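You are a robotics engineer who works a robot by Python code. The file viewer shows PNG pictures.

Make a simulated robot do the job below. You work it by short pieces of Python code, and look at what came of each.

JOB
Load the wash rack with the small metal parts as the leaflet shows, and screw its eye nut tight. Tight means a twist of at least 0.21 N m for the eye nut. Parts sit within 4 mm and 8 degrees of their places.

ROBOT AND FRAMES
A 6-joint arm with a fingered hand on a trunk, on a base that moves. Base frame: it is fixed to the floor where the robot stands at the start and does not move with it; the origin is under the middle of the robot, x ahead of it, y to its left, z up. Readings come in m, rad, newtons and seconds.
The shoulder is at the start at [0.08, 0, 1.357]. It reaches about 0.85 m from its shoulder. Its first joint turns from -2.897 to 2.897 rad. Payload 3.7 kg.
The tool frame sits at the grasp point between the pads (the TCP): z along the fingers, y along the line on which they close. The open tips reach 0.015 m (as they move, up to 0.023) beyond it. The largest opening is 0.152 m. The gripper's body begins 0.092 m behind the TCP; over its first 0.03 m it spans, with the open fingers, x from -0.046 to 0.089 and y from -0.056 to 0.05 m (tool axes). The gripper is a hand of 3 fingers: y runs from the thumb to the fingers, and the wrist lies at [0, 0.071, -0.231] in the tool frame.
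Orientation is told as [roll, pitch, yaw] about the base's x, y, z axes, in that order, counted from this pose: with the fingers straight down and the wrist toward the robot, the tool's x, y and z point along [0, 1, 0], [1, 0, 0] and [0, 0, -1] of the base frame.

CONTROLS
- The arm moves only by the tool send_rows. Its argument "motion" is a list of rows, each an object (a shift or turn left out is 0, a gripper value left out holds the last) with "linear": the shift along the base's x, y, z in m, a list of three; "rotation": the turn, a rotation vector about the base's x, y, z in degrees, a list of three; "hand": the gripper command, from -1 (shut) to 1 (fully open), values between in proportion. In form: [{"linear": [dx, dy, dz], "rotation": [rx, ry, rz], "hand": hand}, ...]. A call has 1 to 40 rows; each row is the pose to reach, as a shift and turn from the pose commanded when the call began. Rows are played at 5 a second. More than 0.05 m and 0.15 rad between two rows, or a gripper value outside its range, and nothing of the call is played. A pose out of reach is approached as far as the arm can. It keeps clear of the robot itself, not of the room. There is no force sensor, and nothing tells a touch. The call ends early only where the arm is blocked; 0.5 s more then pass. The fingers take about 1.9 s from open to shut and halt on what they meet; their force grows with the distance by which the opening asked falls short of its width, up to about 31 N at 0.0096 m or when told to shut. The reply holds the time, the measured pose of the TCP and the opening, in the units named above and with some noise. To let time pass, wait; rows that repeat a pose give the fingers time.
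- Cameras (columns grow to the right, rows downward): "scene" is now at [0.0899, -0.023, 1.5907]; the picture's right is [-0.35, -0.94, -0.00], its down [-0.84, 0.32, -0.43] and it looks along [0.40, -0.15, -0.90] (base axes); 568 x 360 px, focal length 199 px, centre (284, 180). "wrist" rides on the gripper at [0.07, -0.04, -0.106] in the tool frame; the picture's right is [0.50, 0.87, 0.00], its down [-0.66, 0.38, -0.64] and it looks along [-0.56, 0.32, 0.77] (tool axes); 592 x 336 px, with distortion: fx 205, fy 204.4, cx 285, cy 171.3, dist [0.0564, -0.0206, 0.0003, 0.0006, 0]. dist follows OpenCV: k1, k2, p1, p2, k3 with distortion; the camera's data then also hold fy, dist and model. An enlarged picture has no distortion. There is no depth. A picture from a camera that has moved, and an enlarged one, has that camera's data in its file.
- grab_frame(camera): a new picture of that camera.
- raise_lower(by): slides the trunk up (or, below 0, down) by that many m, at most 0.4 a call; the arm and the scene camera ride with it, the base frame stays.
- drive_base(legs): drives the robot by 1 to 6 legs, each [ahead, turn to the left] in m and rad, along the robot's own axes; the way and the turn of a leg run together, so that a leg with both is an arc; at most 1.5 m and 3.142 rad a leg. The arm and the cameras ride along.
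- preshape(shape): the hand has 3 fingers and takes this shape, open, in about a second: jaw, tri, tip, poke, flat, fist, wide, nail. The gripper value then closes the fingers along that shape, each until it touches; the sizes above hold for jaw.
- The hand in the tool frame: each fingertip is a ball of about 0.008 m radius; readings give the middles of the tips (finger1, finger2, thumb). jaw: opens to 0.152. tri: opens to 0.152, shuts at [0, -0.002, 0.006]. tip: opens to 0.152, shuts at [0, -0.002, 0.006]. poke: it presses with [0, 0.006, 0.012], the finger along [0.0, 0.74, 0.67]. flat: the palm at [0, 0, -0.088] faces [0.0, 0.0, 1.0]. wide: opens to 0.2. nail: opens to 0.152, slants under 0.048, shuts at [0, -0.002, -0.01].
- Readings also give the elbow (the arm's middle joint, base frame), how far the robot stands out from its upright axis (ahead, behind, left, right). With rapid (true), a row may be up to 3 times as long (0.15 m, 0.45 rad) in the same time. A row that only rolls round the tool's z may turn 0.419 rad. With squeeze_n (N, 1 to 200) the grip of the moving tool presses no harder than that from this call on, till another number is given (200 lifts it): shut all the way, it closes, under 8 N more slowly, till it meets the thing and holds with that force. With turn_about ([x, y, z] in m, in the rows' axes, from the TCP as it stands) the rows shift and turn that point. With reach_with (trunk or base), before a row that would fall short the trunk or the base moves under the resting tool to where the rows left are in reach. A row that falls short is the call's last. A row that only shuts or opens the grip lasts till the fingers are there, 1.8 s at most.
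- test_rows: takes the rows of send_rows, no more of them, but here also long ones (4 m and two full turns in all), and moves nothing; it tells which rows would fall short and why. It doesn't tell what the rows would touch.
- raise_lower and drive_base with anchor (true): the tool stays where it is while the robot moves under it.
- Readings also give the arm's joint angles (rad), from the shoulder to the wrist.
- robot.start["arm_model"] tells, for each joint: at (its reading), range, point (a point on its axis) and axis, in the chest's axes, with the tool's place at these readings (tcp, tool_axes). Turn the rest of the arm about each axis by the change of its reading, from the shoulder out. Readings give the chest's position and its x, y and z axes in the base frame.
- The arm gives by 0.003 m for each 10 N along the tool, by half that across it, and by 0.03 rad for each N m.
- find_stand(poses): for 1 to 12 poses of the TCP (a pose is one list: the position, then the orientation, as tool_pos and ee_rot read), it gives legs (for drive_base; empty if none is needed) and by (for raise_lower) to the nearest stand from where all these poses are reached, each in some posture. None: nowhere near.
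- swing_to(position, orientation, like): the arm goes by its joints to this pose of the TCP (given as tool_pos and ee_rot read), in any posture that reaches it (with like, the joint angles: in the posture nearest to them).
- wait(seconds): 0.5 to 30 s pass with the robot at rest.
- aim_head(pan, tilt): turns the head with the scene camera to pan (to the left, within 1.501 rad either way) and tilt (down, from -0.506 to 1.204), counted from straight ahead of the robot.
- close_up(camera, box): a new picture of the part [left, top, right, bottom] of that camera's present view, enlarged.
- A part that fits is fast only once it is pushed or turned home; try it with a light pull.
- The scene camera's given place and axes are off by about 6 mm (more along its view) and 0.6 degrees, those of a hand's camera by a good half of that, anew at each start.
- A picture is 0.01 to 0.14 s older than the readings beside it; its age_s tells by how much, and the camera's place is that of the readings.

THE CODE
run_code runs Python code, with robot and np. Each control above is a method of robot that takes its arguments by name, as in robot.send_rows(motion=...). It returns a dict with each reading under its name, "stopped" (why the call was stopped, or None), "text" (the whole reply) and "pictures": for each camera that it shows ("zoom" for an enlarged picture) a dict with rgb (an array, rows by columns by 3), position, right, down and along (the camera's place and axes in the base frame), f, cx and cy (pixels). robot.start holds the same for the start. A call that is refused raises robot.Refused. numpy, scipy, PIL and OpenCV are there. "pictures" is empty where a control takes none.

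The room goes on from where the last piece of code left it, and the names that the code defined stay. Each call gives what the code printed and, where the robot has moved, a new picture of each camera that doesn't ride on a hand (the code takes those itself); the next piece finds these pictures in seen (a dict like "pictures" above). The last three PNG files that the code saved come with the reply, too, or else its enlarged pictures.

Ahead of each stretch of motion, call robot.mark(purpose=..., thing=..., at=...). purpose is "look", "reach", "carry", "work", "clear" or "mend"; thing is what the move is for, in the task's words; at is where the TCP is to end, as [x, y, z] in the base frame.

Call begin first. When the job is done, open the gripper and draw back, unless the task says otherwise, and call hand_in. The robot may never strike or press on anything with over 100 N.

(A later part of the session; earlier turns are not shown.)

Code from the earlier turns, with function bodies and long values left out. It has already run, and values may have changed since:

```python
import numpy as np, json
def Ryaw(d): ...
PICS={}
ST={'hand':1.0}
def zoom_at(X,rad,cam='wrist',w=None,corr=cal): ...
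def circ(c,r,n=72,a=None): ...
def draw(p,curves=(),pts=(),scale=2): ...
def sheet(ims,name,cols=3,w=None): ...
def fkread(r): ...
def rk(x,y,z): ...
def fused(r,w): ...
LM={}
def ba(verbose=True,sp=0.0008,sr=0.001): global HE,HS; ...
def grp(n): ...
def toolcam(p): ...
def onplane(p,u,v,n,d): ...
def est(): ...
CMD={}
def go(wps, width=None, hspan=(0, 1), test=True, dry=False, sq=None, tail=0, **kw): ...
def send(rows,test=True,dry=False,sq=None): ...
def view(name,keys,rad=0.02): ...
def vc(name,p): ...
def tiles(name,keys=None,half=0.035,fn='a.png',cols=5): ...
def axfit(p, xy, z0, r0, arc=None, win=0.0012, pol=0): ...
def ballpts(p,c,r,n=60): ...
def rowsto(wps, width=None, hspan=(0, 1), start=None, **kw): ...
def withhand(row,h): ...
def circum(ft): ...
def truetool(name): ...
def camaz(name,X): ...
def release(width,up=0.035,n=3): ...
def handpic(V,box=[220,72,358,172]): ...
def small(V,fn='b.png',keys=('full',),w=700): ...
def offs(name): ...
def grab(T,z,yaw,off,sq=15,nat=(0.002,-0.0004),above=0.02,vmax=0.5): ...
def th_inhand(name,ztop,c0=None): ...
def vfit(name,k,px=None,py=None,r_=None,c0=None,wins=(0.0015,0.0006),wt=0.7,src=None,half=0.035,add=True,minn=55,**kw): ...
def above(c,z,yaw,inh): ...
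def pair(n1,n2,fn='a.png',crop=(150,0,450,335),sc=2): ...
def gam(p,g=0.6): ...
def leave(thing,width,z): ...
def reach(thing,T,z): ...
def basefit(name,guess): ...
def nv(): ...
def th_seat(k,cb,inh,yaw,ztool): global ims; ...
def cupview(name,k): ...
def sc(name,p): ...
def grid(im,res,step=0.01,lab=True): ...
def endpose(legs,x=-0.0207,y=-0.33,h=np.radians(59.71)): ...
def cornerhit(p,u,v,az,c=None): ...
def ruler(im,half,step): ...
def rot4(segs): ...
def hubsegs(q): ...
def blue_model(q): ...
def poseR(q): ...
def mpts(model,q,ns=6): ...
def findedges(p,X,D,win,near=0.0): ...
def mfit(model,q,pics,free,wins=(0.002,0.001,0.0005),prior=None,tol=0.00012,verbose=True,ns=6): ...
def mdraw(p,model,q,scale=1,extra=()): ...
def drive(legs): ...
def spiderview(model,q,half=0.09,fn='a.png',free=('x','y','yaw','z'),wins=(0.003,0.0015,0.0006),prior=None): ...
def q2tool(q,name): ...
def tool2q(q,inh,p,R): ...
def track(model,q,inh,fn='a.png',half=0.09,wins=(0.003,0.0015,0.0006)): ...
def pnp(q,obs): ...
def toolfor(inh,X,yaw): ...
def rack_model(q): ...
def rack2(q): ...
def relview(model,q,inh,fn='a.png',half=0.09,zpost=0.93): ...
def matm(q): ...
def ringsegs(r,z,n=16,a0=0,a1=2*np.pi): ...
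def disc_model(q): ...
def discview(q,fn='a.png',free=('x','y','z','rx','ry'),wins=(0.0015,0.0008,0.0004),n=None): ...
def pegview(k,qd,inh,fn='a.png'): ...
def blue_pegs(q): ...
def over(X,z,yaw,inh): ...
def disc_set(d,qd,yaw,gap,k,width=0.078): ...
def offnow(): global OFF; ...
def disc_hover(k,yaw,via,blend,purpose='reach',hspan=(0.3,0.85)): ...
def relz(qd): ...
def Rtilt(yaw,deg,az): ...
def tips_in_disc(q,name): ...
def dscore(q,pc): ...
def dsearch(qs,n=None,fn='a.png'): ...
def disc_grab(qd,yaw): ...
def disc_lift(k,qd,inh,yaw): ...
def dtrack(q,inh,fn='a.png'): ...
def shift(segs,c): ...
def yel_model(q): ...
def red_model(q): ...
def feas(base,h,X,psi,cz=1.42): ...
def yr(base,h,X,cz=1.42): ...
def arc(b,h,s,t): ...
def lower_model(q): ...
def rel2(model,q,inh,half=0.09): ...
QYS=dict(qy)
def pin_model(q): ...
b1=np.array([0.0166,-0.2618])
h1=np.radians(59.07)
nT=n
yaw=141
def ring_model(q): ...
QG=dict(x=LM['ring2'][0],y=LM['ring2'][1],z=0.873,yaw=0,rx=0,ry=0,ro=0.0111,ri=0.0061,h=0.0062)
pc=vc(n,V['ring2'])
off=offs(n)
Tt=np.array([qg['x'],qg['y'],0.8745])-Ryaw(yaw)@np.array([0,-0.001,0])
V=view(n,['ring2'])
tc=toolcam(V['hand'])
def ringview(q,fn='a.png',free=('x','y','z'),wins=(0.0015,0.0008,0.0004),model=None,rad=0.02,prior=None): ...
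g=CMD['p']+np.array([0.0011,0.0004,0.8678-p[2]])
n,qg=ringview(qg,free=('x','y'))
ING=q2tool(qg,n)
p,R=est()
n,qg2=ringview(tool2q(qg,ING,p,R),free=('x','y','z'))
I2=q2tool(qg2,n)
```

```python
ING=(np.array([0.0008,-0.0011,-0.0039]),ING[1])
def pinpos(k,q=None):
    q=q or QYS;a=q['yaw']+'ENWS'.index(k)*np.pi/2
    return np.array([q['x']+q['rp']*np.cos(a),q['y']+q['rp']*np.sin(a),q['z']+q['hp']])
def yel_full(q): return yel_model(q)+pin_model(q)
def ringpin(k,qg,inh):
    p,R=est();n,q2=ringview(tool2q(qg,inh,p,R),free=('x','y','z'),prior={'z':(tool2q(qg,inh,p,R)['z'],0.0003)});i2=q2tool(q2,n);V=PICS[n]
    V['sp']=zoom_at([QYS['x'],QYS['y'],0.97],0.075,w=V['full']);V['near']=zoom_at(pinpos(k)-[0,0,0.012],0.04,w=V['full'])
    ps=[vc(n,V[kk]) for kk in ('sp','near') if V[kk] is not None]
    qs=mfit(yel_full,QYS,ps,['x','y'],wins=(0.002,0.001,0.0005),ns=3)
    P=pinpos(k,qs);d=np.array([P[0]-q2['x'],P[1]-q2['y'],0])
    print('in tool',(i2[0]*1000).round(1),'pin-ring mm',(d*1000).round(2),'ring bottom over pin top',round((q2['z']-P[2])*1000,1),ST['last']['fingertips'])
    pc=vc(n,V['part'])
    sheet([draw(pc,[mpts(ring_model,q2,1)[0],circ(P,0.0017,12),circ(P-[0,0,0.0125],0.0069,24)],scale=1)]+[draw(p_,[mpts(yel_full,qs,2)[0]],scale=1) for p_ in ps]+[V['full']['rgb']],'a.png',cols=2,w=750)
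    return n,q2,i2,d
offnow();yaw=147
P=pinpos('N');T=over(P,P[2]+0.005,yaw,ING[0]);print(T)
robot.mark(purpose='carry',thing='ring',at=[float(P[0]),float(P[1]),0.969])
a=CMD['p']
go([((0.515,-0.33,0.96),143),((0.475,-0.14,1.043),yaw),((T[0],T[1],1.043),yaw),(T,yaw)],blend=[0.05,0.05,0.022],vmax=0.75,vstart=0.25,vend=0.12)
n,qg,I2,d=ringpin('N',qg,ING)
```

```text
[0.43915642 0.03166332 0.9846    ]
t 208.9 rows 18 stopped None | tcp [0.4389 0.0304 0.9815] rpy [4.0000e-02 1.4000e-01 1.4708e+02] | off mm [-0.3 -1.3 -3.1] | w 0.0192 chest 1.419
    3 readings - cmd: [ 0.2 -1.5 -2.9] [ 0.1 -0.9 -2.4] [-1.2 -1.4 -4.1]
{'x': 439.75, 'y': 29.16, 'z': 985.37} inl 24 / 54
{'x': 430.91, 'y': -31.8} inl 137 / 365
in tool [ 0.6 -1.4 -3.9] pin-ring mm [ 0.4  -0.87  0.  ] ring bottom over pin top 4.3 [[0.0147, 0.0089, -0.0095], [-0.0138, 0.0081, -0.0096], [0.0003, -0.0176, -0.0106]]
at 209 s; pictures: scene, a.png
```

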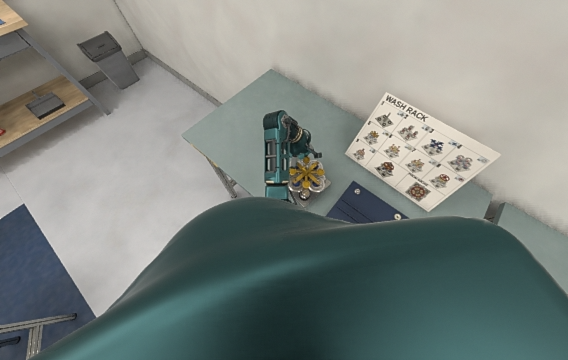

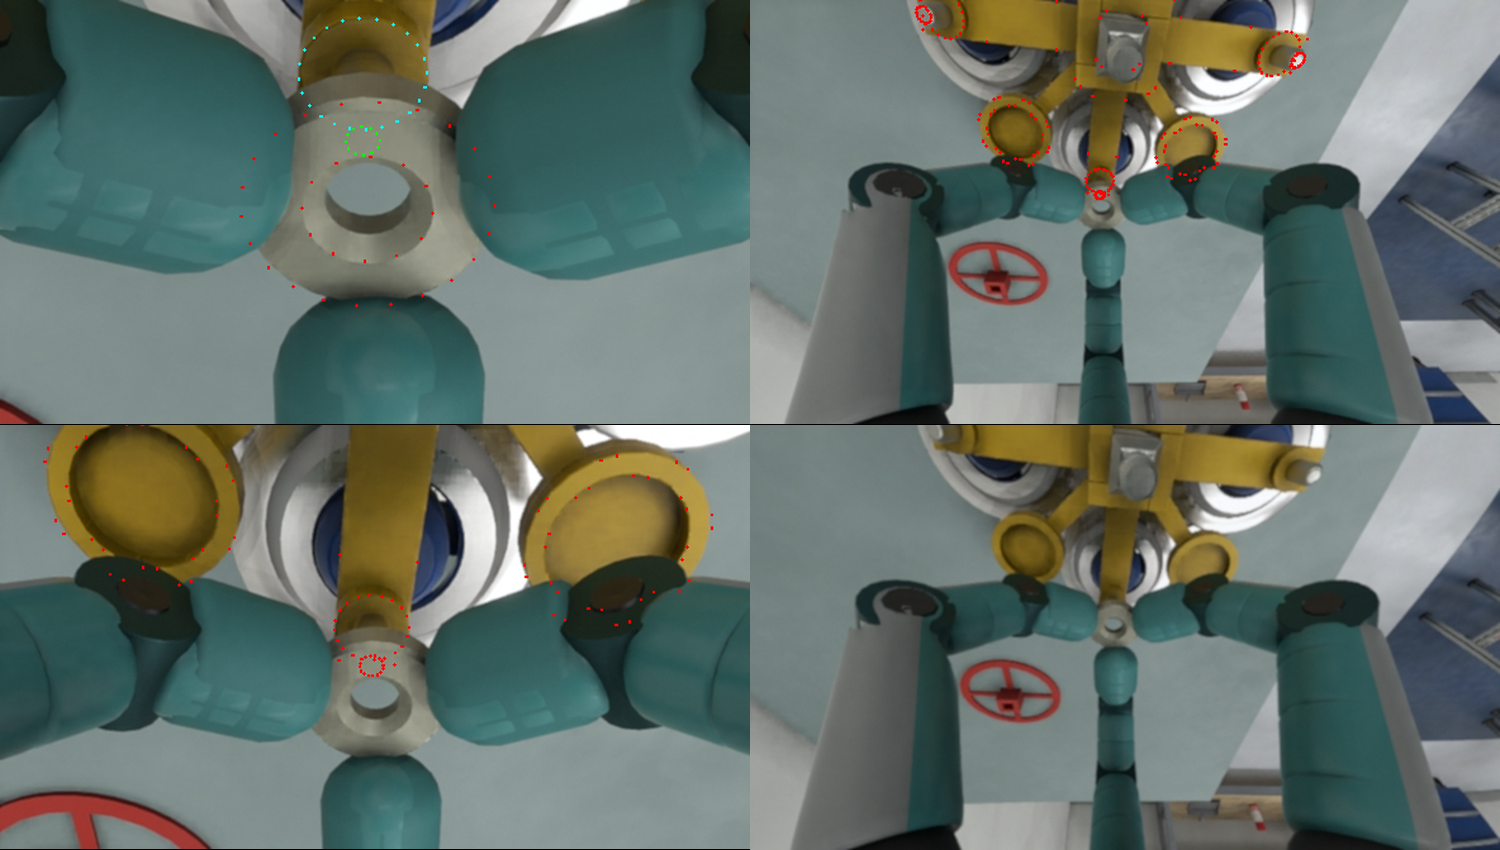

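```python
nH=n
fl=[k for k in PICS if 'ring2' in PICS[k] and PICS[k]['ring2'] is not None][-2:];print(fl)
def ringm(az):
    a=np.radians(az)
    def m(q):
        aa=a-q['yaw']
        s=ringsegs(q['r1'],q['h'],20)+ringsegs(q['ri'],q['h'],14)+ringsegs(q['ro'],q['h2'],7,aa-0.6,aa+0.8)+ringsegs(q['ro'],q['h3'],7,aa-0.6,aa+0.8)
        s+=ringsegs(q['rh'],q['h4'],12)+ringsegs(q['rh'],q['h5'],5,aa+np.pi-0.7,aa+np.pi+1.0)
        return s
    return m
QG.update(r1=0.0111,ro=0.0118,h2=0.0055,h3=0.0005,rh=0.004,h4=0.0042,h5=0.0005,ri=0.006,x=0.5228,y=-0.3723,z=0.873)
pf=vc(fl[0],PICS[fl[0]]['ring2'])
m=ringm(141+120)
qf=mfit(m,QG,[pf],['x','y','r1','ri','h2','h3','rh','h4','h5'],wins=(0.0005,0.0003),ns=2,tol=0.00006,prior={k:(QG[k],0.0005) for k in ('r1','ri','h2','h3','rh','h4','h5')})
pc=vc(nH,PICS[nH]['part']);m2=ringm(147+120);q0=dict(qf);q0.update({k:qg[k] for k in('x','y','z')});q0.update(yaw=0,rx=0,ry=0)
q3=mfit(m2,q0,[pc],['x','y','z','rx','ry'],wins=(0.0006,0.0004,0.0003),ns=2,tol=0.00006,prior={'z':(qg['z'],0.001)})
ps=[vc(nH,PICS[nH][kk]) for kk in ('sp','near')]
qs=mfit(yel_full,QYS,ps,['x','y','z','yaw'],wins=(0.002,0.001,0.0005),ns=3)
P=pinpos('N',qs);print(P,(P[:2]-[q3['x'],q3['y']])*1000)
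sheet([draw(pf,[mpts(m,qf,1)[0]],scale=2),draw(pc,[mpts(m2,q3,1)[0],circ(P-[0,0,0.0125],0.0069,24)],scale=2)]+[draw(p_,[mpts(yel_full,qs,2)[0]],scale=2) for p_ in ps],'a.png',cols=2,w=900)
```

```text
['V94', 'V95']
{'x': 522.82, 'y': -371.85, 'r1': 11.09, 'ri': 6.03, 'h2': 5.14, 'h3': 0.71, 'rh': 3.95, 'h4': 4.17, 'h5': 0.96} inl 127 / 136
{'x': 439.65, 'y': 29.82, 'z': 984.88, 'rx': 1.54, 'ry': 0.9} inl 99 / 116
{'x': 430.87, 'y': -31.57, 'z': 961.71, 'yaw': -8.71} inl 193 / 375
[0.44007911 0.02852512 0.98021409] [ 0.42713046 -1.29898512]
at 209 s; pictures: a.png
```

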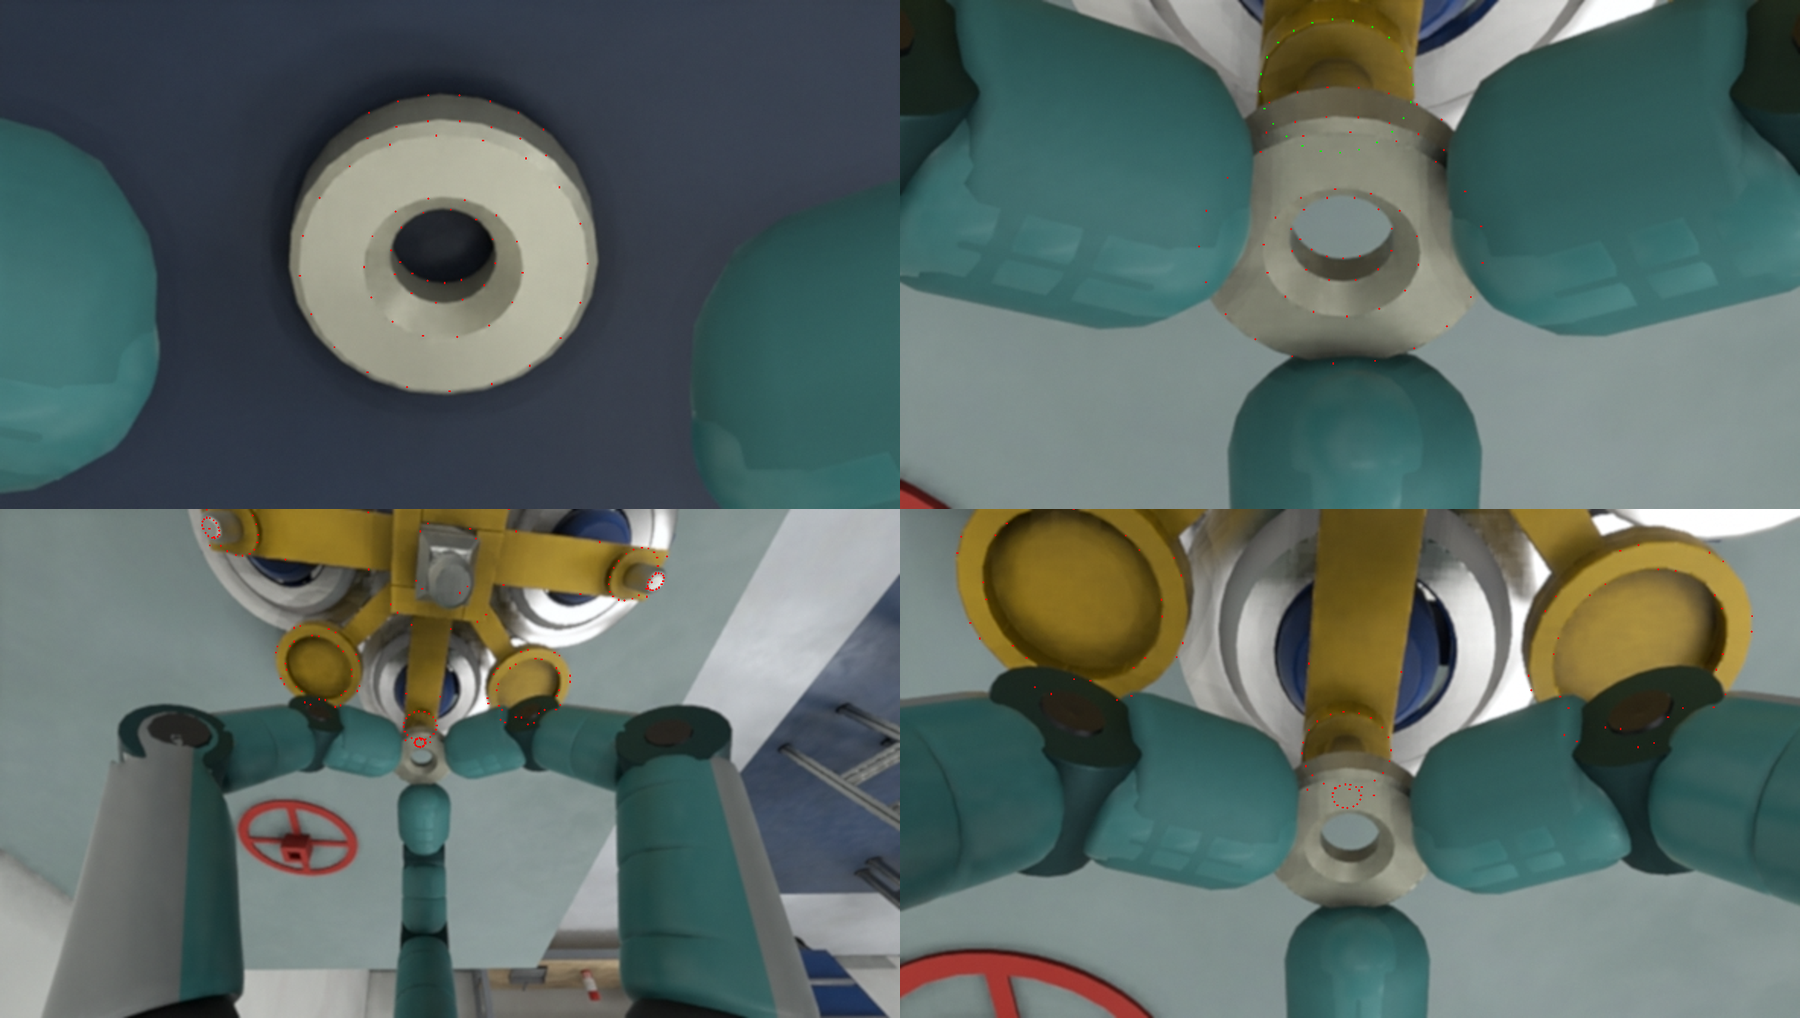

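```python
QG=dict(qf);QYS.update(x=0.4308,y=-0.0313,z=0.962)
def ringview2(q,inh,yaw,free=('x','y','z','rx','ry'),fn='a.png',wins=(0.0012,0.0007,0.0004,0.0003)):
    p,R=est();q0=tool2q(q,inh,p,R) if inh is not None else dict(q)
    m=ringm(yaw+120);n=nv();V=view(n,[]);V['part']=zoom_at([q0['x'],q0['y'],q0['z']+0.004],0.017,w=V['full'])
    pc=vc(n,V['part']);pr={'z':(q0['z'],0.0007)} if 'z' in free else None
    if 'rx' in free: pr.update(rx=(0,0.05),ry=(0,0.05))
    q2=mfit(m,q0,[pc],list(free),wins=wins,ns=2,tol=0.00006,prior=pr);i2=q2tool(q2,n)
    V['im']=draw(pc,[mpts(m,q2,1)[0]],scale=1);sheet([V['im'],V['full']['rgb']],fn,cols=2,w=750)
    print('  in tool',(i2[0]*1000).round(1),'w',ST['last']['gripper_width']);return n,q2,i2
qg=q3;ING=q2tool(q3,nH)
g=CMD['p']+[0.0003,-0.0011,0.9765-qg['z']]
send(rowsto([(g+[0,0,0.005],yaw),(g,yaw)],vmax=0.08,vstart=0.07,vend=0.06,blend=0.002))
n,qg,I2=ringview2(qg,ING,yaw)
```

```text
t 210.0 rows 3 stopped None | tcp [0.4397 0.0293 0.9744] rpy [-5.0000e-02  1.4000e-01  1.4702e+02] | off mm [ 0.2 -1.3 -1.8] | w 0.0192 chest 1.419
    3 readings - cmd: [ 1.1 -2.1 -1.4] [ 0.2 -0.2 -1.8] [-0.6 -1.5 -2.3]
{'x': 440.44, 'y': 28.68, 'z': 977.9, 'rx': 1.49, 'ry': 0.56} inl 94 / 117
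  in tool [ 0.1 -1.  -3.5] w 0.0192
at 210 s; pictures: scene, a.png
```

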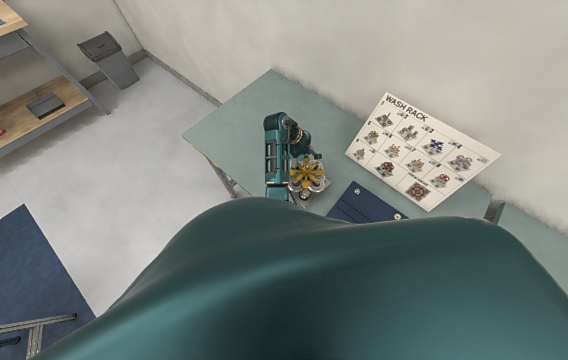

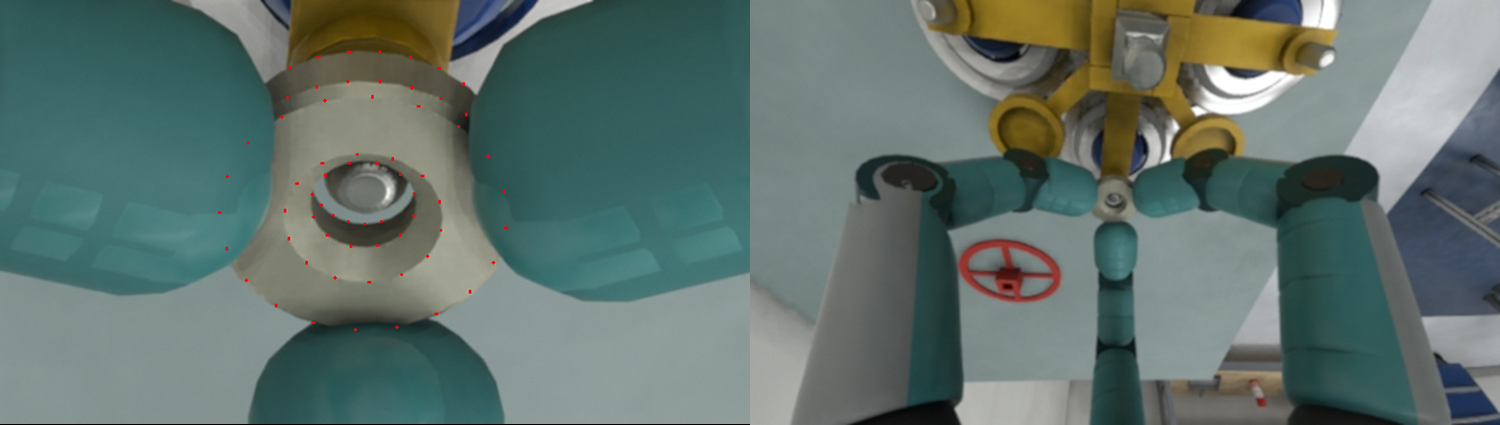

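```python
g=CMD['p']+[0,0,0.9708-qg['z']]
send(rowsto([(g,yaw)],vmax=0.1,vstart=0.1,vend=0.06));print(ST['last']['fingertips'])
leave('ring',0.035,1.04);print(ST['last']['fingertips'])
P=pinpos('N');q0=dict(QG);q0.update(x=P[0],y=P[1],z=0.968,rx=0,ry=0,yaw=0)
RS={};n,RS['N'],_=ringview2(q0,None,yaw,wins=(0.002,0.0012,0.0007,0.0004))
```

```text
t 210.9 rows 2 stopped None | tcp [0.4404 0.029  0.967 ] rpy [3.0000e-02 1.2000e-01 1.4707e+02] | off mm [ 0.9 -1.6 -2.1] | w 0.0192 chest 1.419
    3 readings - cmd: [ 2.1 -1.8 -0.7] [ 1.3 -1.7 -2.4] [-0.7 -1.4 -3.3]
[[0.0147, 0.0089, -0.0095], [-0.0138, 0.0081, -0.0096], [0.0003, -0.0176, -0.0106]]
t 212.0 rows 1 stopped None | tcp [0.4406 0.0292 0.9675] rpy [-4.0000e-02  1.5000e-01  1.4702e+02] | off mm [ 1.1 -1.4 -1.7] | w 0.0335 chest 1.419
    3 readings - cmd: [ 2.2 -1.7 -0.5] [ 1.4 -1.6 -2.1] [-0.3 -0.9 -2.4]
[[0.0222, 0.0123, -0.0102], [-0.0224, 0.0128, -0.0095], [0.0001, -0.0258, -0.0103]]
{'x': 441.34, 'y': 28.63, 'z': 969.41, 'rx': 0.25, 'ry': -0.15} inl 110 / 126
  in tool [ 0. -1. -2.] w 0.0335
at 212 s; pictures: scene, a.png
```

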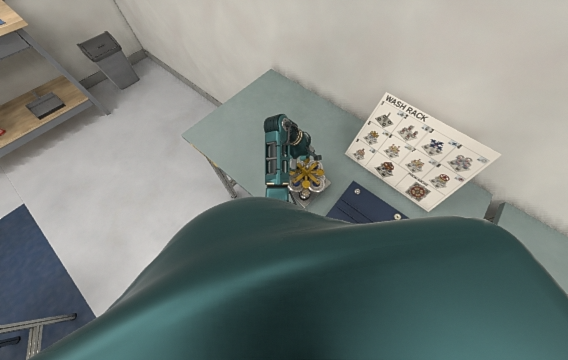

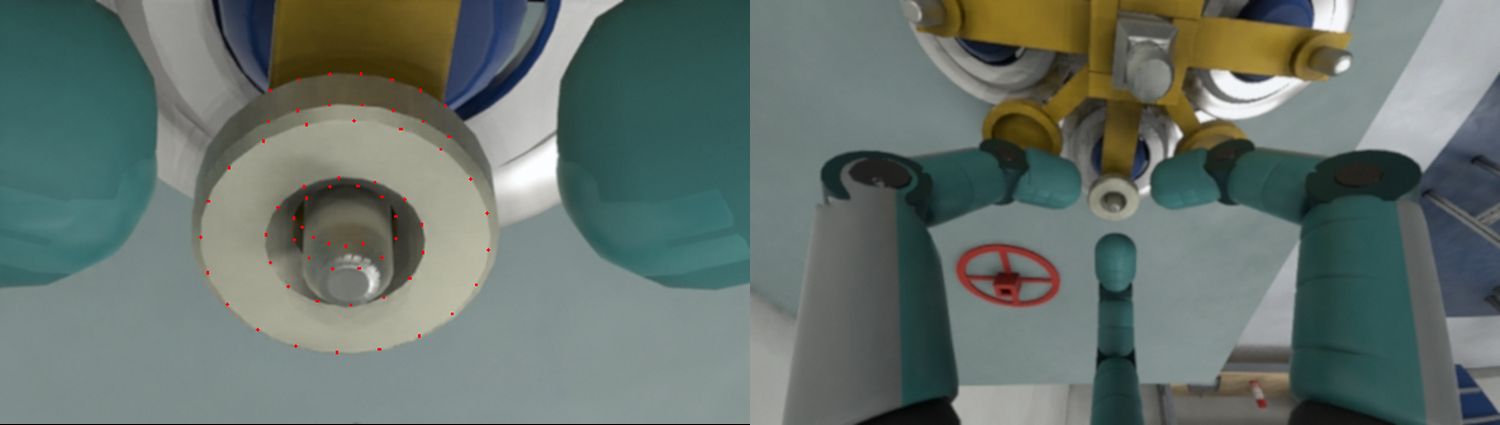

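```python
def ring_at(k,yaw,z0=0.873):
    q0=dict(QG);q0.update(x=LM[k][0],y=LM[k][1],z=z0,rx=0,ry=0,yaw=0)
    n,q,i=ringview2(q0,None,yaw,free=('x','y'),wins=(0.003,0.0015,0.0007,0.0004));return n,q
offnow();yaw=138
a=CMD['p'].copy();T=over(LM['ring1'],0.882,yaw,np.array([0,-0.0005,0]))
reach('ring',LM['ring1'],0.868)
go([((a[0],a[1],1.043),147),((0.48,-0.14,1.043),147),((T[0],T[1],0.93),yaw),(T,yaw)],blend=[0.025,0.05,0.035],vmax=0.9,vstart=0.3,vend=0.12)
n,qg=ring_at('ring1',yaw)
```

```text
t 215.7 rows 17 stopped None | tcp [ 0.5403 -0.4211  0.8815] rpy [  0.48   0.46 138.29] | off mm [ 0.4 -2.6 -2.9] | w 0.0342 chest 1.419
    3 readings - cmd: [ 0.3 -2.5 -3.3] [ 1.1 -3.5 -2. ] [-0.2 -1.8 -3.5]
{'x': 540.0, 'y': -420.56} inl 101 / 130
  in tool [-0.3  0.7  8.5] w 0.0342
at 216 s; pictures: scene, a.png
```

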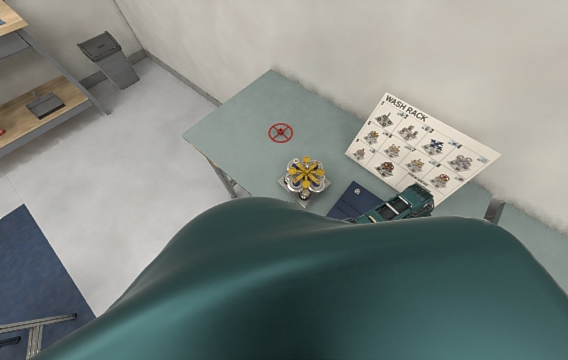

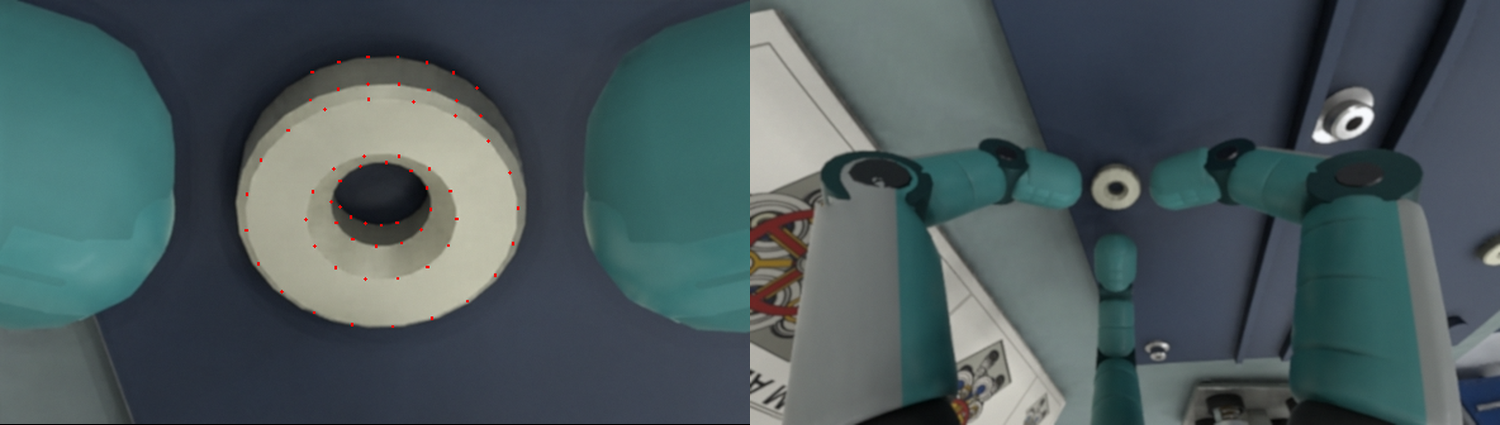

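```python
def ring_grab(n,qg,yaw,dz=-0.0054,cor=0.7,lift=(0.003,0.009,0.016),at=None):
    p,R=truetool(n);e=np.array([qg['x'],qg['y'],0])-Ryaw(yaw)@np.array([0,-0.0005,0])-p;g=CMD['p']+np.array([cor*e[0],cor*e[1],qg['z']+dz-p[2]])
    send(rowsto([(g,yaw)],vmax=0.15,vstart=0.12,vend=0.06));print(ST['last']['fingertips'])
    send([{'linear':[0,0,0],'rotation':[0,0,0],'hand':-1.0}],sq=5,test=False);print(ST['last']['fingertips']);w0=ST['last']['gripper_width']
    if not 0.017<w0<0.026: return None,None,False
    robot.mark(purpose='carry',thing='ring',at=[float(v) for v in at])
    send([{'linear':[0,0,z],'rotation':[0,0,0]} for z in lift]);print(ST['last']['fingertips'])
    cc=circum(ST['last']['fingertips'])[0]
    n,q2,i2=ringview2(qg,(np.array([cc[0],cc[1]-0.0005,-0.004]),CMD['R'].T),yaw,fn='b.png')
    ok=ST['last']['gripper_width']>max(0.0178,w0-0.0012) and max(abs(q2['rx']),abs(q2['ry']))<0.09
    return q2,i2,ok
def ringpin(k,qg,inh,yaw):
    n,q2,i2=ringview2(qg,inh,yaw);V=PICS[n]
    V['sp']=zoom_at([QYS['x'],QYS['y'],0.97],0.075,w=V['full']);V['near']=zoom_at(pinpos(k)-[0,0,0.012],0.04,w=V['full'])
    ps=[vc(n,V[kk]) for kk in ('sp','near') if V[kk] is not None]
    qs=mfit(yel_full,QYS,ps,['x','y','z','yaw'],wins=(0.002,0.001,0.0005),ns=3,prior={'z':(QYS['z'],0.0007),'yaw':(QYS['yaw'],0.01)})
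    P=pinpos(k,qs);d=np.array([P[0]-q2['x'],P[1]-q2['y'],0])
    print('pin-ring mm',(d*1000).round(2),'ring bottom over pin top',round((q2['z']-P[2])*1000,1))
    pc=vc(n,V['part'])
    sheet([draw(pc,[mpts(ringm(yaw+120),q2,1)[0],circ(P,0.0017,12),circ(P-[0,0,0.0125],0.0069,24)],scale=1)]+[draw(p_,[mpts(yel_full,qs,2)[0]],scale=1) for p_ in ps]+[V['full']['rgb']],'a.png',cols=2,w=750)
    return n,q2,i2,d,qs
P=pinpos('E')
qg,ING,ok=ring_grab(n,qg,yaw,at=[P[0],P[1],0.968]);print(ok)
if ok:
    offnow();yaw=171;T=over(P,P[2]+0.006,yaw,ING[0])
    go([((0.535,-0.37,0.965),143),((0.505,-0.16,1.005),165),((T[0],T[1],1.005),yaw),(T,yaw)],blend=[0.05,0.05,0.012],vmax=0.75,vstart=0.25,vend=0.12,dry=True)
```

```text
t 216.6 rows 3 stopped None | tcp [ 0.5395 -0.4192  0.868 ] rpy [  0.39   0.52 138.25] | off mm [ 0.  -1.3 -2.5] | w 0.0342 chest 1.419
    3 readings - cmd: [ 0.9 -1.4 -1.8] [ 0.2 -1.1 -2.6] [-1.  -1.4 -3. ]
[[0.0222, 0.0123, -0.0102], [-0.0224, 0.0128, -0.0095], [0.0001, -0.0258, -0.0103]]
t 217.9 rows 1 stopped None | tcp [ 0.5398 -0.4197  0.8692] rpy [  0.45   0.55 138.26] | off mm [ 0.4 -1.8 -1.3] | w 0.0199 chest 1.419
    3 readings - cmd: [ 1.2 -2.8 -0.5] [ 0.7 -0.9 -1.1] [-0.7 -1.6 -2.3]
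[[0.0151, 0.009, -0.0101], [-0.0145, 0.0089, -0.0104], [0.0, -0.018, -0.0109]]
t 219.0 rows 3 stopped None | tcp [ 0.54   -0.4196  0.885 ] rpy [  0.45   0.54 138.27] | off mm [ 0.5 -1.7 -1.5] | w 0.0194 chest 1.419
    3 readings - cmd: [ 0.9 -1.4 -0.9] [ 0.7 -1.3 -1.7] [ 0.1 -2.3 -1.8]
[[0.0151, 0.009, -0.0101], [-0.0145, 0.0089, -0.0104], [-0.0003, -0.0176, -0.01]]
{'x': 540.36, 'y': -419.44, 'z': 888.18, 'rx': 0.85, 'ry': -0.21} inl 98 / 112
  in tool [-0.3 -0.2 -3.1] w 0.0194
True
16 rows; TEST: every row is in reach
fingertips at the last pose, as now bent (base frame): [[0.48, -0.054, 0.994], [0.484, -0.024, 0.993], [0.509, -0.043, 0.994]]
at 219 s; pictures: scene, b.png
```

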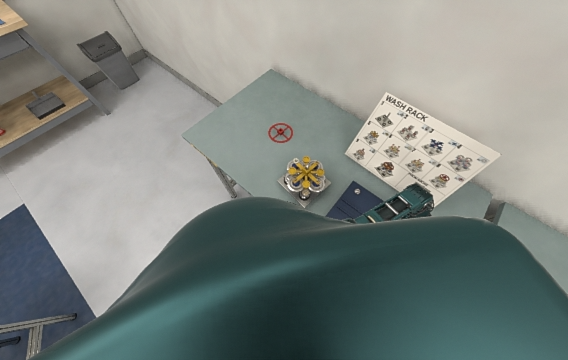

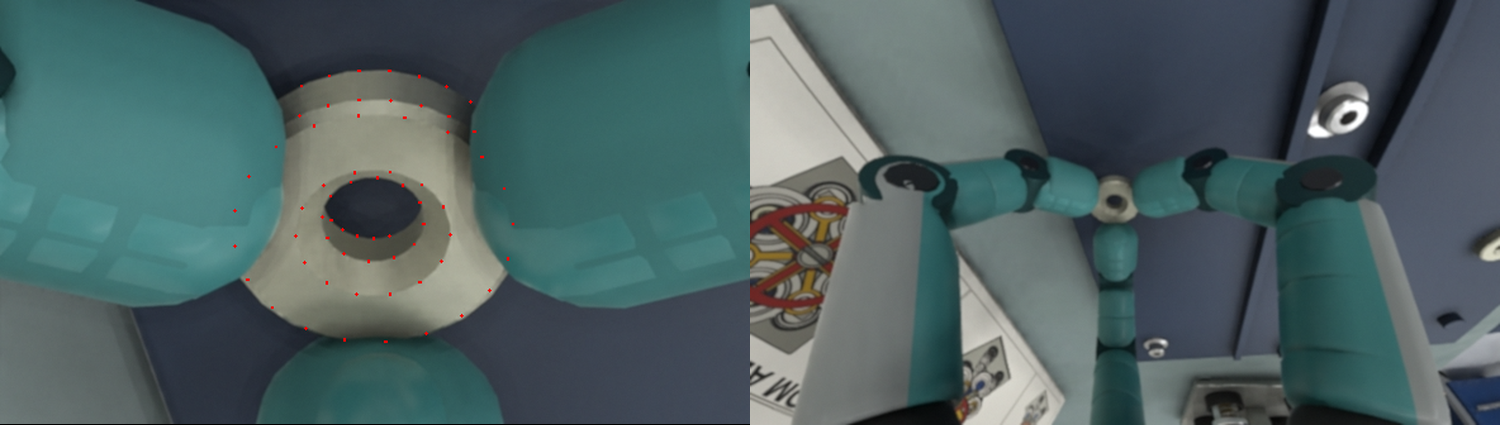

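```python
go([((0.53,-0.37,0.965),143),((0.505,-0.16,1.005),165),((T[0],T[1],1.005),yaw),(T,yaw)],blend=[0.05,0.05,0.012],vmax=0.8,vstart=0.25,vend=0.12)
n,qg,ING,d,qs=ringpin('E',qg,ING,yaw)
```

```text
t 222.4 rows 15 stopped None | tcp [ 0.4908 -0.0417  0.9841] rpy [-1.300e-01  2.100e-01  1.712e+02] | off mm [ 0.5 -2.1 -1.7] | w 0.0195 chest 1.419
    3 readings - cmd: [ 1.  -2.4 -0.7] [ 1.  -1.7 -2. ] [-0.5 -2.3 -2.3]
{'x': 491.19, 'y': -41.33, 'z': 986.92, 'rx': 0.23, 'ry': 1.4} inl 99 / 113
  in tool [-0.5 -0.3 -2.8] w 0.0195
{'x': 430.41, 'y': -30.86, 'z': 961.92, 'yaw': -9.14} inl 219 / 473
pin-ring mm [-0.75  0.82  0.  ] ring bottom over pin top 6.5
at 222 s; pictures: scene, a.png
```

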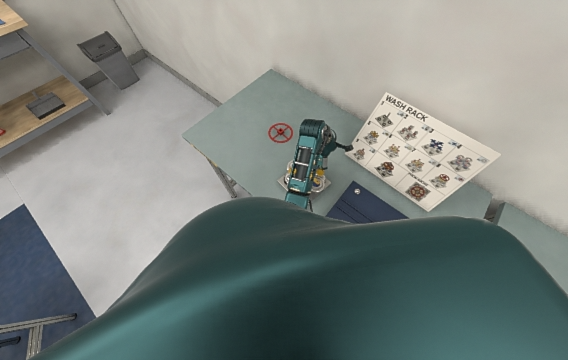

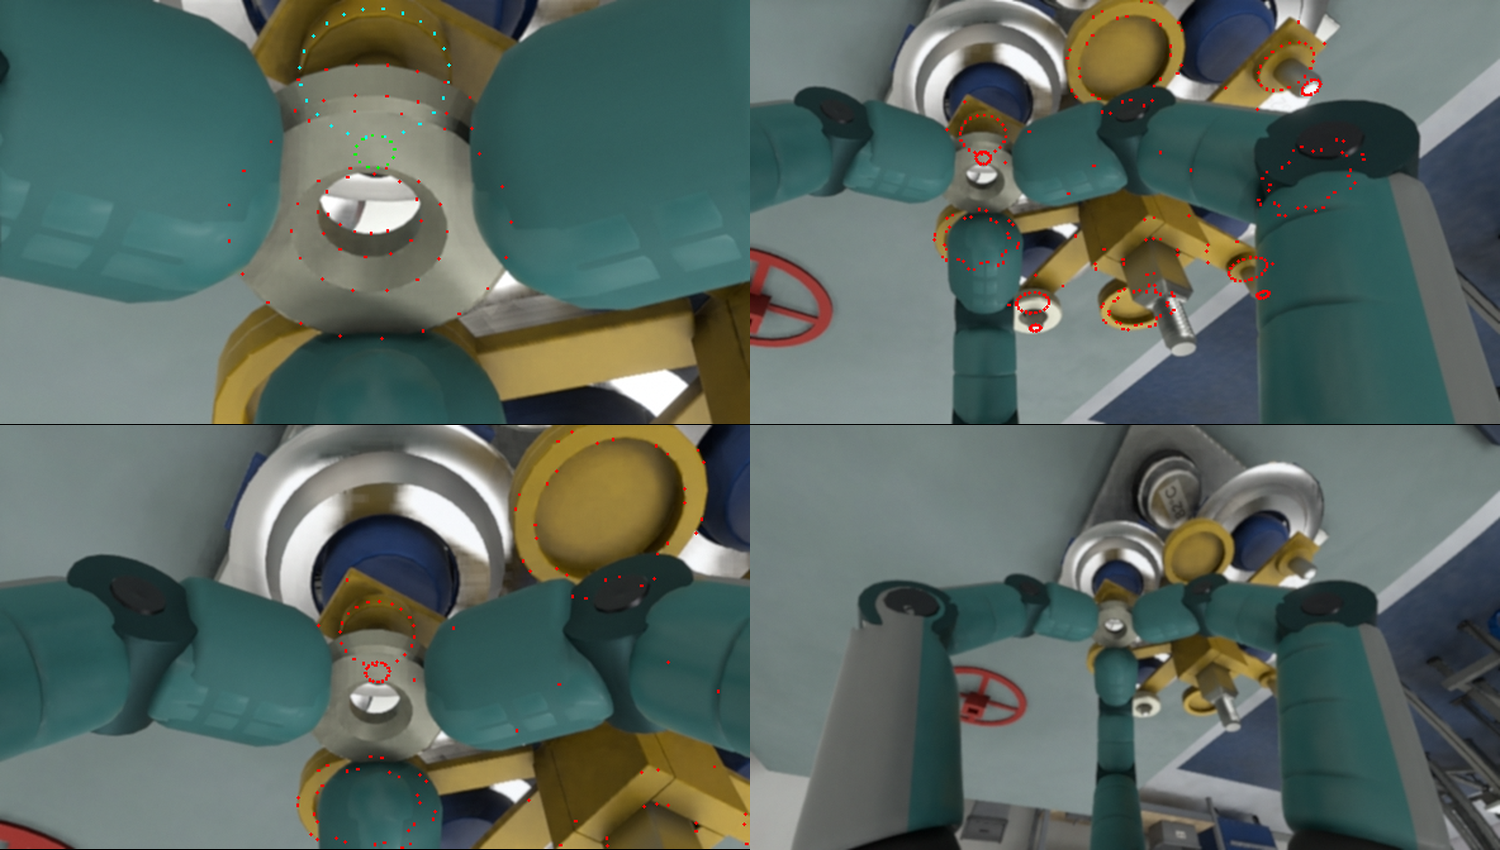

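```python
def ring_set(k,qg,inh,d,qs,yaw,cor=0.8,gap=0.009):
    g=CMD['p']+d*cor;g1=g.copy();g1[2]+=qs['z']+qs['hp']+0.002-qg['z'];g2=g.copy();g2[2]+=qs['z']+gap-qg['z']
    send(rowsto([(g1,yaw),(g2,yaw)],vmax=0.09,vstart=0.09,vend=0.06,blend=0.002));print(ST['last']['fingertips'])
    n,q2,i2=ringview2(qg,inh,yaw,fn='b.png')
    if abs(i2[0][2]-inh[0][2])>0.0012 or max(abs(q2['rx']),abs(q2['ry']))>0.09 or ST['last']['gripper_width']<0.017: print('NOT OK');return None
    leave('ring',0.035,1.0)
    P=pinpos(k,qs);q0=dict(QG);q0.update(x=P[0],y=P[1],z=0.9685,rx=0,ry=0,yaw=0)
    n,q,_=ringview2(q0,None,yaw,wins=(0.002,0.0012,0.0007,0.0004));return q
RS['E']=ring_set('E',qg,ING,d,qs,yaw)
```

```text
t 223.9 rows 5 stopped None | tcp [ 0.4905 -0.0398  0.968 ] rpy [  0.22   0.52 171.2 ] | off mm [ 0.8 -0.8 -1.8] | w 0.0195 chest 1.419
    3 readings - cmd: [ 1.4 -0.8 -0.7] [ 1.2 -0.9 -2.6] [-0.2 -0.7 -2.1]
[[0.0141, 0.0081, -0.0098], [-0.0145, 0.0089, -0.0104], [-0.0003, -0.0176, -0.01]]
{'x': 490.84, 'y': -39.36, 'z': 970.79, 'rx': -0.48, 'ry': 0.85} inl 84 / 101
  in tool [-0.5 -0.3 -2.8] w 0.0195
t 225.0 rows 1 stopped None | tcp [ 0.4905 -0.0398  0.9683] rpy [  0.2    0.55 171.19] | off mm [ 0.8 -0.9 -1.5] | w 0.0332 chest 1.419
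    3 readings - cmd: [ 1.3 -0.9 -0.5] [ 1.2 -1.  -2.4] [-0.2 -0.7 -1.5]
{'x': 490.88, 'y': -39.59, 'z': 969.4, 'rx': 0.33, 'ry': 0.02} inl 99 / 124
  in tool [-0.3 -0.4 -1.1] w 0.0332
at 225 s; pictures: scene, b.png, a.png
```

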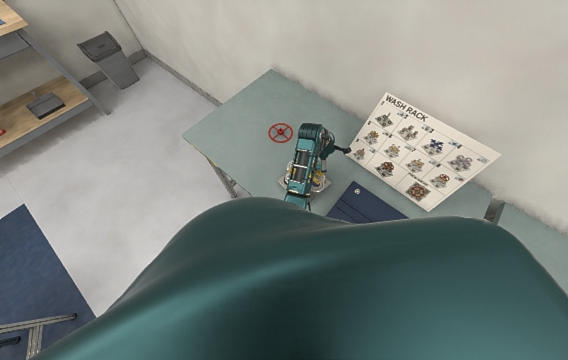

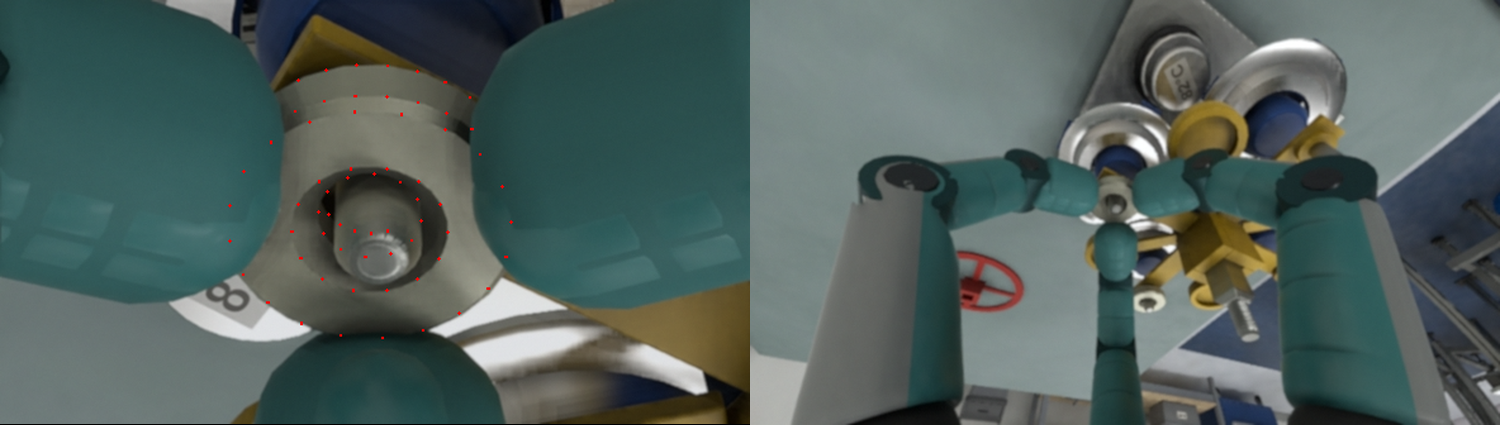

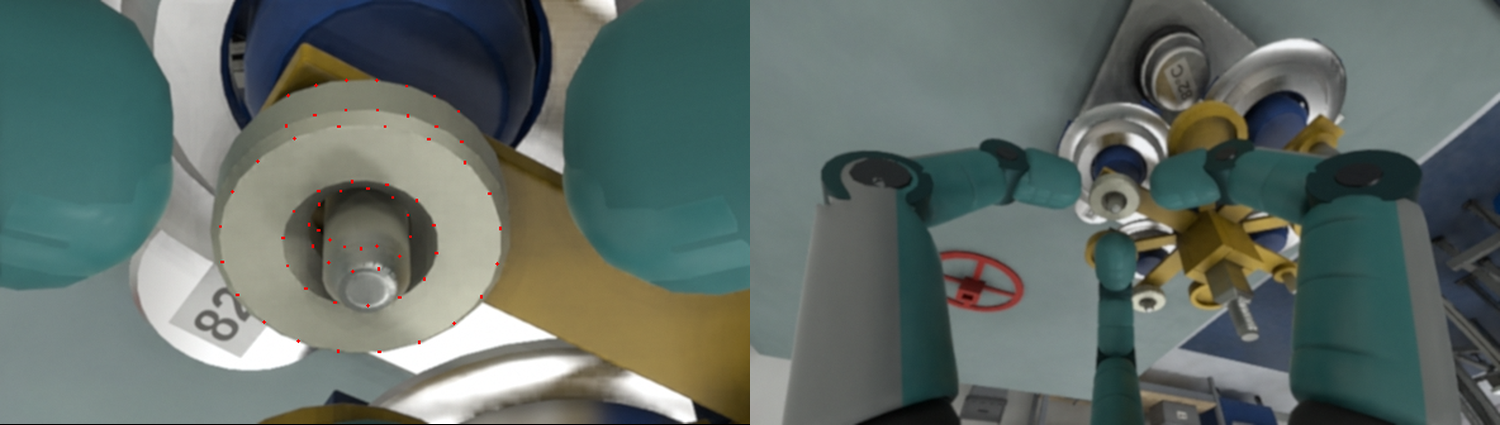

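```python
pz=vc(nT,PICS[nT]['ring3'])
def boss_model(q): return ringsegs(q['r'],0,16)
qb_=mfit(boss_model,dict(x=0.3067,y=-0.327,z=0.8804,yaw=0,r=0.0062),[pz],['x','y','r'],wins=(0.002,0.001,0.0005),ns=2,prior={'r':(0.0062,0.0003)})
q0=dict(QG);q0.update(x=0.327,y=-0.3325,z=0.873)
qr_=mfit(ringm(10),q0,[pz],['x','y'],wins=(0.002,0.001,0.0005),ns=2)
dd=np.array([qb_['x']-qr_['x'],qb_['y']-qr_['y']]);print(np.linalg.norm(dd),np.degrees(np.arctan2(dd[1],dd[0])))
draw(pz,[mpts(boss_model,qb_,1)[0],mpts(ringm(10),qr_,1)[0]],scale=2).save('a.png')
for z in (0.87,0.885,0.90):
    print(z,[(ps,round(float(feas(b1,h1,[0.327,-0.3325,z],ps,1.419)[1][5]),3)) for ps in (44,47,50,53,56,60)])
print([(ps,feas(b1,h1,[0.327,-0.3325,0.87],ps,1.419)[1].round(2)) for ps in (144,148,152)])
```

```text
{'x': 307.24, 'y': -327.41, 'r': 6.23} inl 33 / 33
{'x': 326.89, 'y': -332.44} inl 126 / 130
0.020285533869866982 165.65859136708028
0.87 [(44, -2.007), (47, -2.007), (50, -2.004), (53, -1.976), (56, -1.947), (60, -1.907)]
0.885 [(44, -2.007), (47, -2.007), (50, -2.007), (53, -2.007), (56, -1.989), (60, -1.95)]
0.9 [(44, -2.007), (47, -2.007), (50, -2.007), (53, -2.007), (56, -2.007), (60, -1.991)]
[(144, array([ 1.46, -0.19,  0.  ,  1.98, -0.14, -1.11, -2.93])), (148, array([ 1.48, -0.19,  0.  ,  1.98, -0.08, -1.1 , -3.  ])), (152, array([ 1.51, -0.19,  0.  ,  1.98, -0.01, -1.1 , -3.  ]))]
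at 225 s; pictures: a.png
```

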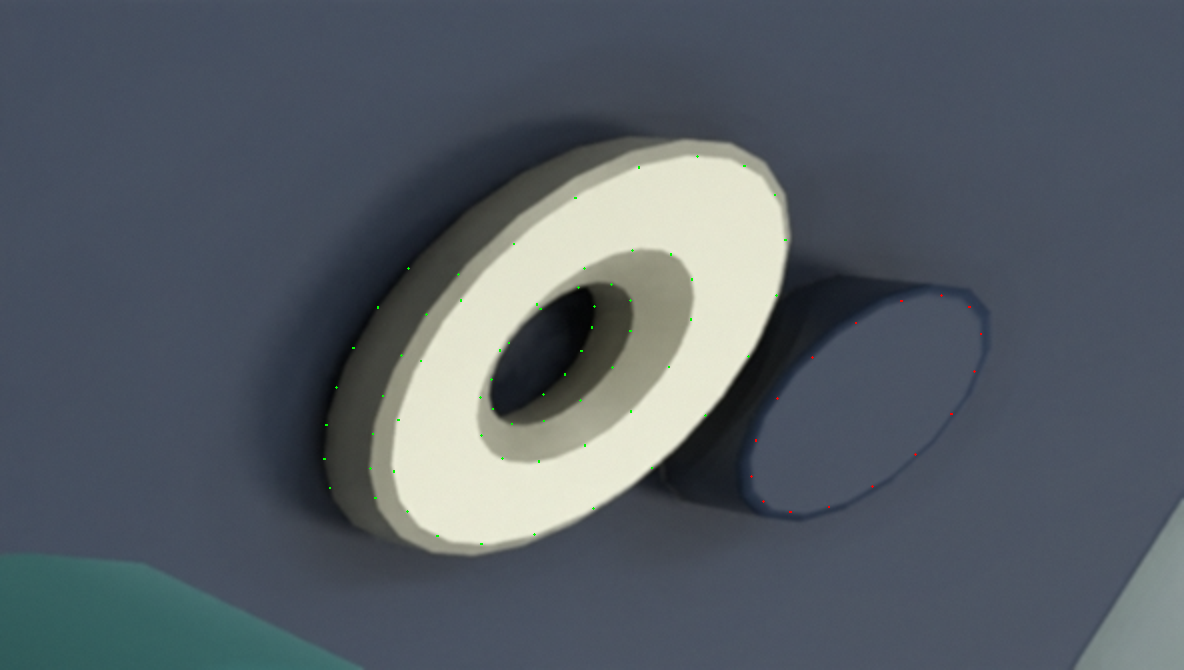

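```python
LM['ring3'][:2]=[qr_['x'],qr_['y']]
offnow();yaw=58
a=CMD['p'].copy();T=over(LM['ring3'],0.882,yaw,np.array([0,-0.0005,0]))+[0.0007,-0.0005,0]
reach('ring',LM['ring3'],0.868)
r=go([((a[0],a[1],1.003),169),((0.48,-0.16,0.995),140),((0.39,-0.28,0.94),92),((T[0],T[1],0.903),66),(T,yaw)],blend=[0.015,0.05,0.05,0.015],vmax=1,vstart=0.3,vend=0.15)
if r: n,qg=ring_at('ring3',yaw)
```

```text
t 229.1 rows 18 stopped None | tcp [ 0.3274 -0.3328  0.8829] rpy [ 0.32  0.28 57.77] | off mm [-0.2 -1.4 -1.5] | w 0.0336 chest 1.419
    3 readings - cmd: [ 0.5 -2.2 -0.6] [-0.2 -0.5 -1.7] [-0.9 -1.7 -2.1]
{'x': 326.79, 'y': -331.8} inl 97 / 117
  in tool [1.  0.5 9.9] w 0.0336
at 229 s; pictures: scene, a.png
```

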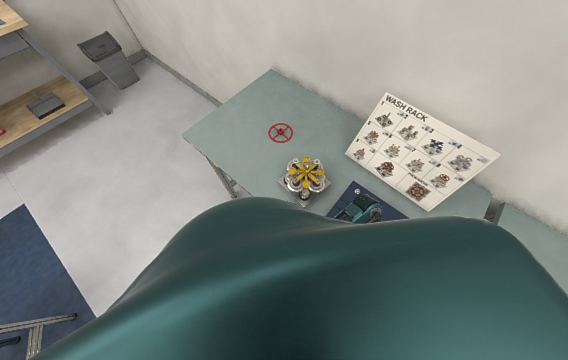

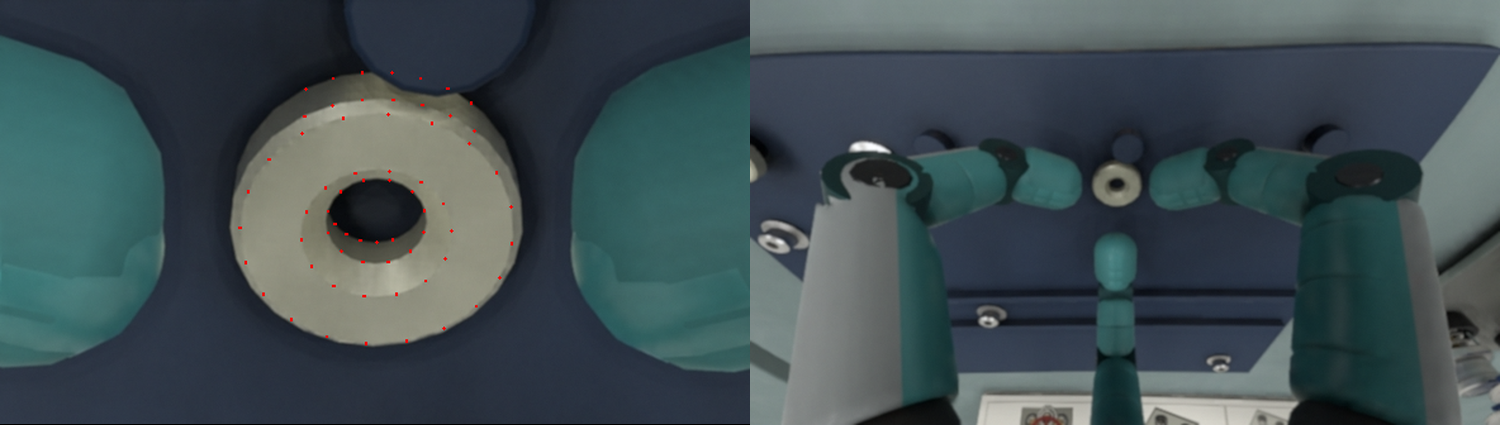

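```python
def ring_grab(n,qg,yaw,dz=-0.0054,cor=0.7,lift=(0.003,0.009,0.016),rot=(0,0,0),at=None):
    p,R=truetool(n);e=np.array([qg['x'],qg['y'],0])-Ryaw(yaw)@np.array([0,-0.0005,0])-p;g=CMD['p']+np.array([cor*e[0],cor*e[1],qg['z']+dz-p[2]])
    if send(rowsto([(g,yaw)],vmax=0.3 if rot[-1] else 0.15,vstart=0.12,vend=0.08 if rot[-1] else 0.06)) is None: return None,None,False
    print(ST['last']['fingertips'])
    send([{'linear':[0,0,0],'rotation':[0,0,0],'hand':-1.0}],sq=5,test=False);print(ST['last']['fingertips']);w0=ST['last']['gripper_width']
    if not 0.017<w0<0.026: return None,None,False
    robot.mark(purpose='carry',thing='ring',at=[float(v) for v in at])
    send([{'linear':[0,0,z],'rotation':[0,0,r]} for z,r in zip(lift,rot)]);print(ST['last']['fingertips'])
    cc=circum(ST['last']['fingertips'])[0]
    n,q2,i2=ringview2(qg,(np.array([cc[0],cc[1]-0.0005,-0.0035]),CMD['R'].T),yaw+rot[-1],fn='b.png')
    ok=ST['last']['gripper_width']>max(0.0178,w0-0.0012) and max(abs(q2['rx']),abs(q2['ry']))<0.09
    return q2,i2,ok
P=pinpos('W');yaw=53
qg,ING,ok=ring_grab(n,qg,yaw,cor=0.3,rot=(0.5,2,5),at=[P[0],P[1],0.968]);print(ok)
```

```text
t 230.1 rows 4 stopped None | tcp [ 0.3272 -0.3326  0.8677] rpy [ 0.48  0.34 53.1 ] | off mm [-0.3 -1.7 -1.4] | w 0.0336 chest 1.419
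    3 readings - cmd: [-0.3 -1.7 -0.8] [ 0.1 -1.8 -1.5] [-0.6 -1.6 -2. ]
[[0.0218, 0.0132, -0.0089], [-0.022, 0.0127, -0.0104], [-0.0003, -0.026, -0.0097]]
t 231.6 rows 1 stopped None | tcp [ 0.3269 -0.3325  0.8682] rpy [ 0.49  0.39 53.16] | off mm [-0.6 -1.6 -0.9] | w 0.02 chest 1.419
    3 readings - cmd: [-0.  -1.7 -0.2] [-0.3 -2.  -0.6] [-1.4 -1.2 -1.9]
[[0.0154, 0.0094, -0.0109], [-0.0143, 0.0083, -0.01], [0.0005, -0.018, -0.0108]]
t 232.6 rows 3 stopped None | tcp [ 0.327  -0.3331  0.8832] rpy [ 0.31  0.47 57.92] | off mm [-0.5 -2.2 -1.9] | w 0.0197 chest 1.419
    3 readings - cmd: [-0.5 -2.7 -1.6] [-0.5 -2.2 -1.5] [-0.5 -1.8 -2.6]
[[0.0154, 0.0094, -0.0109], [-0.0143, 0.0083, -0.01], [0.0005, -0.018, -0.0108]]
{'x': 326.02, 'y': -333.38, 'z': 887.3, 'rx': 0.63, 'ry': -0.68} inl 101 / 116
  in tool [ 0.7 -0.8 -4.1] w 0.0197
True
at 233 s; pictures: scene, b.png
```

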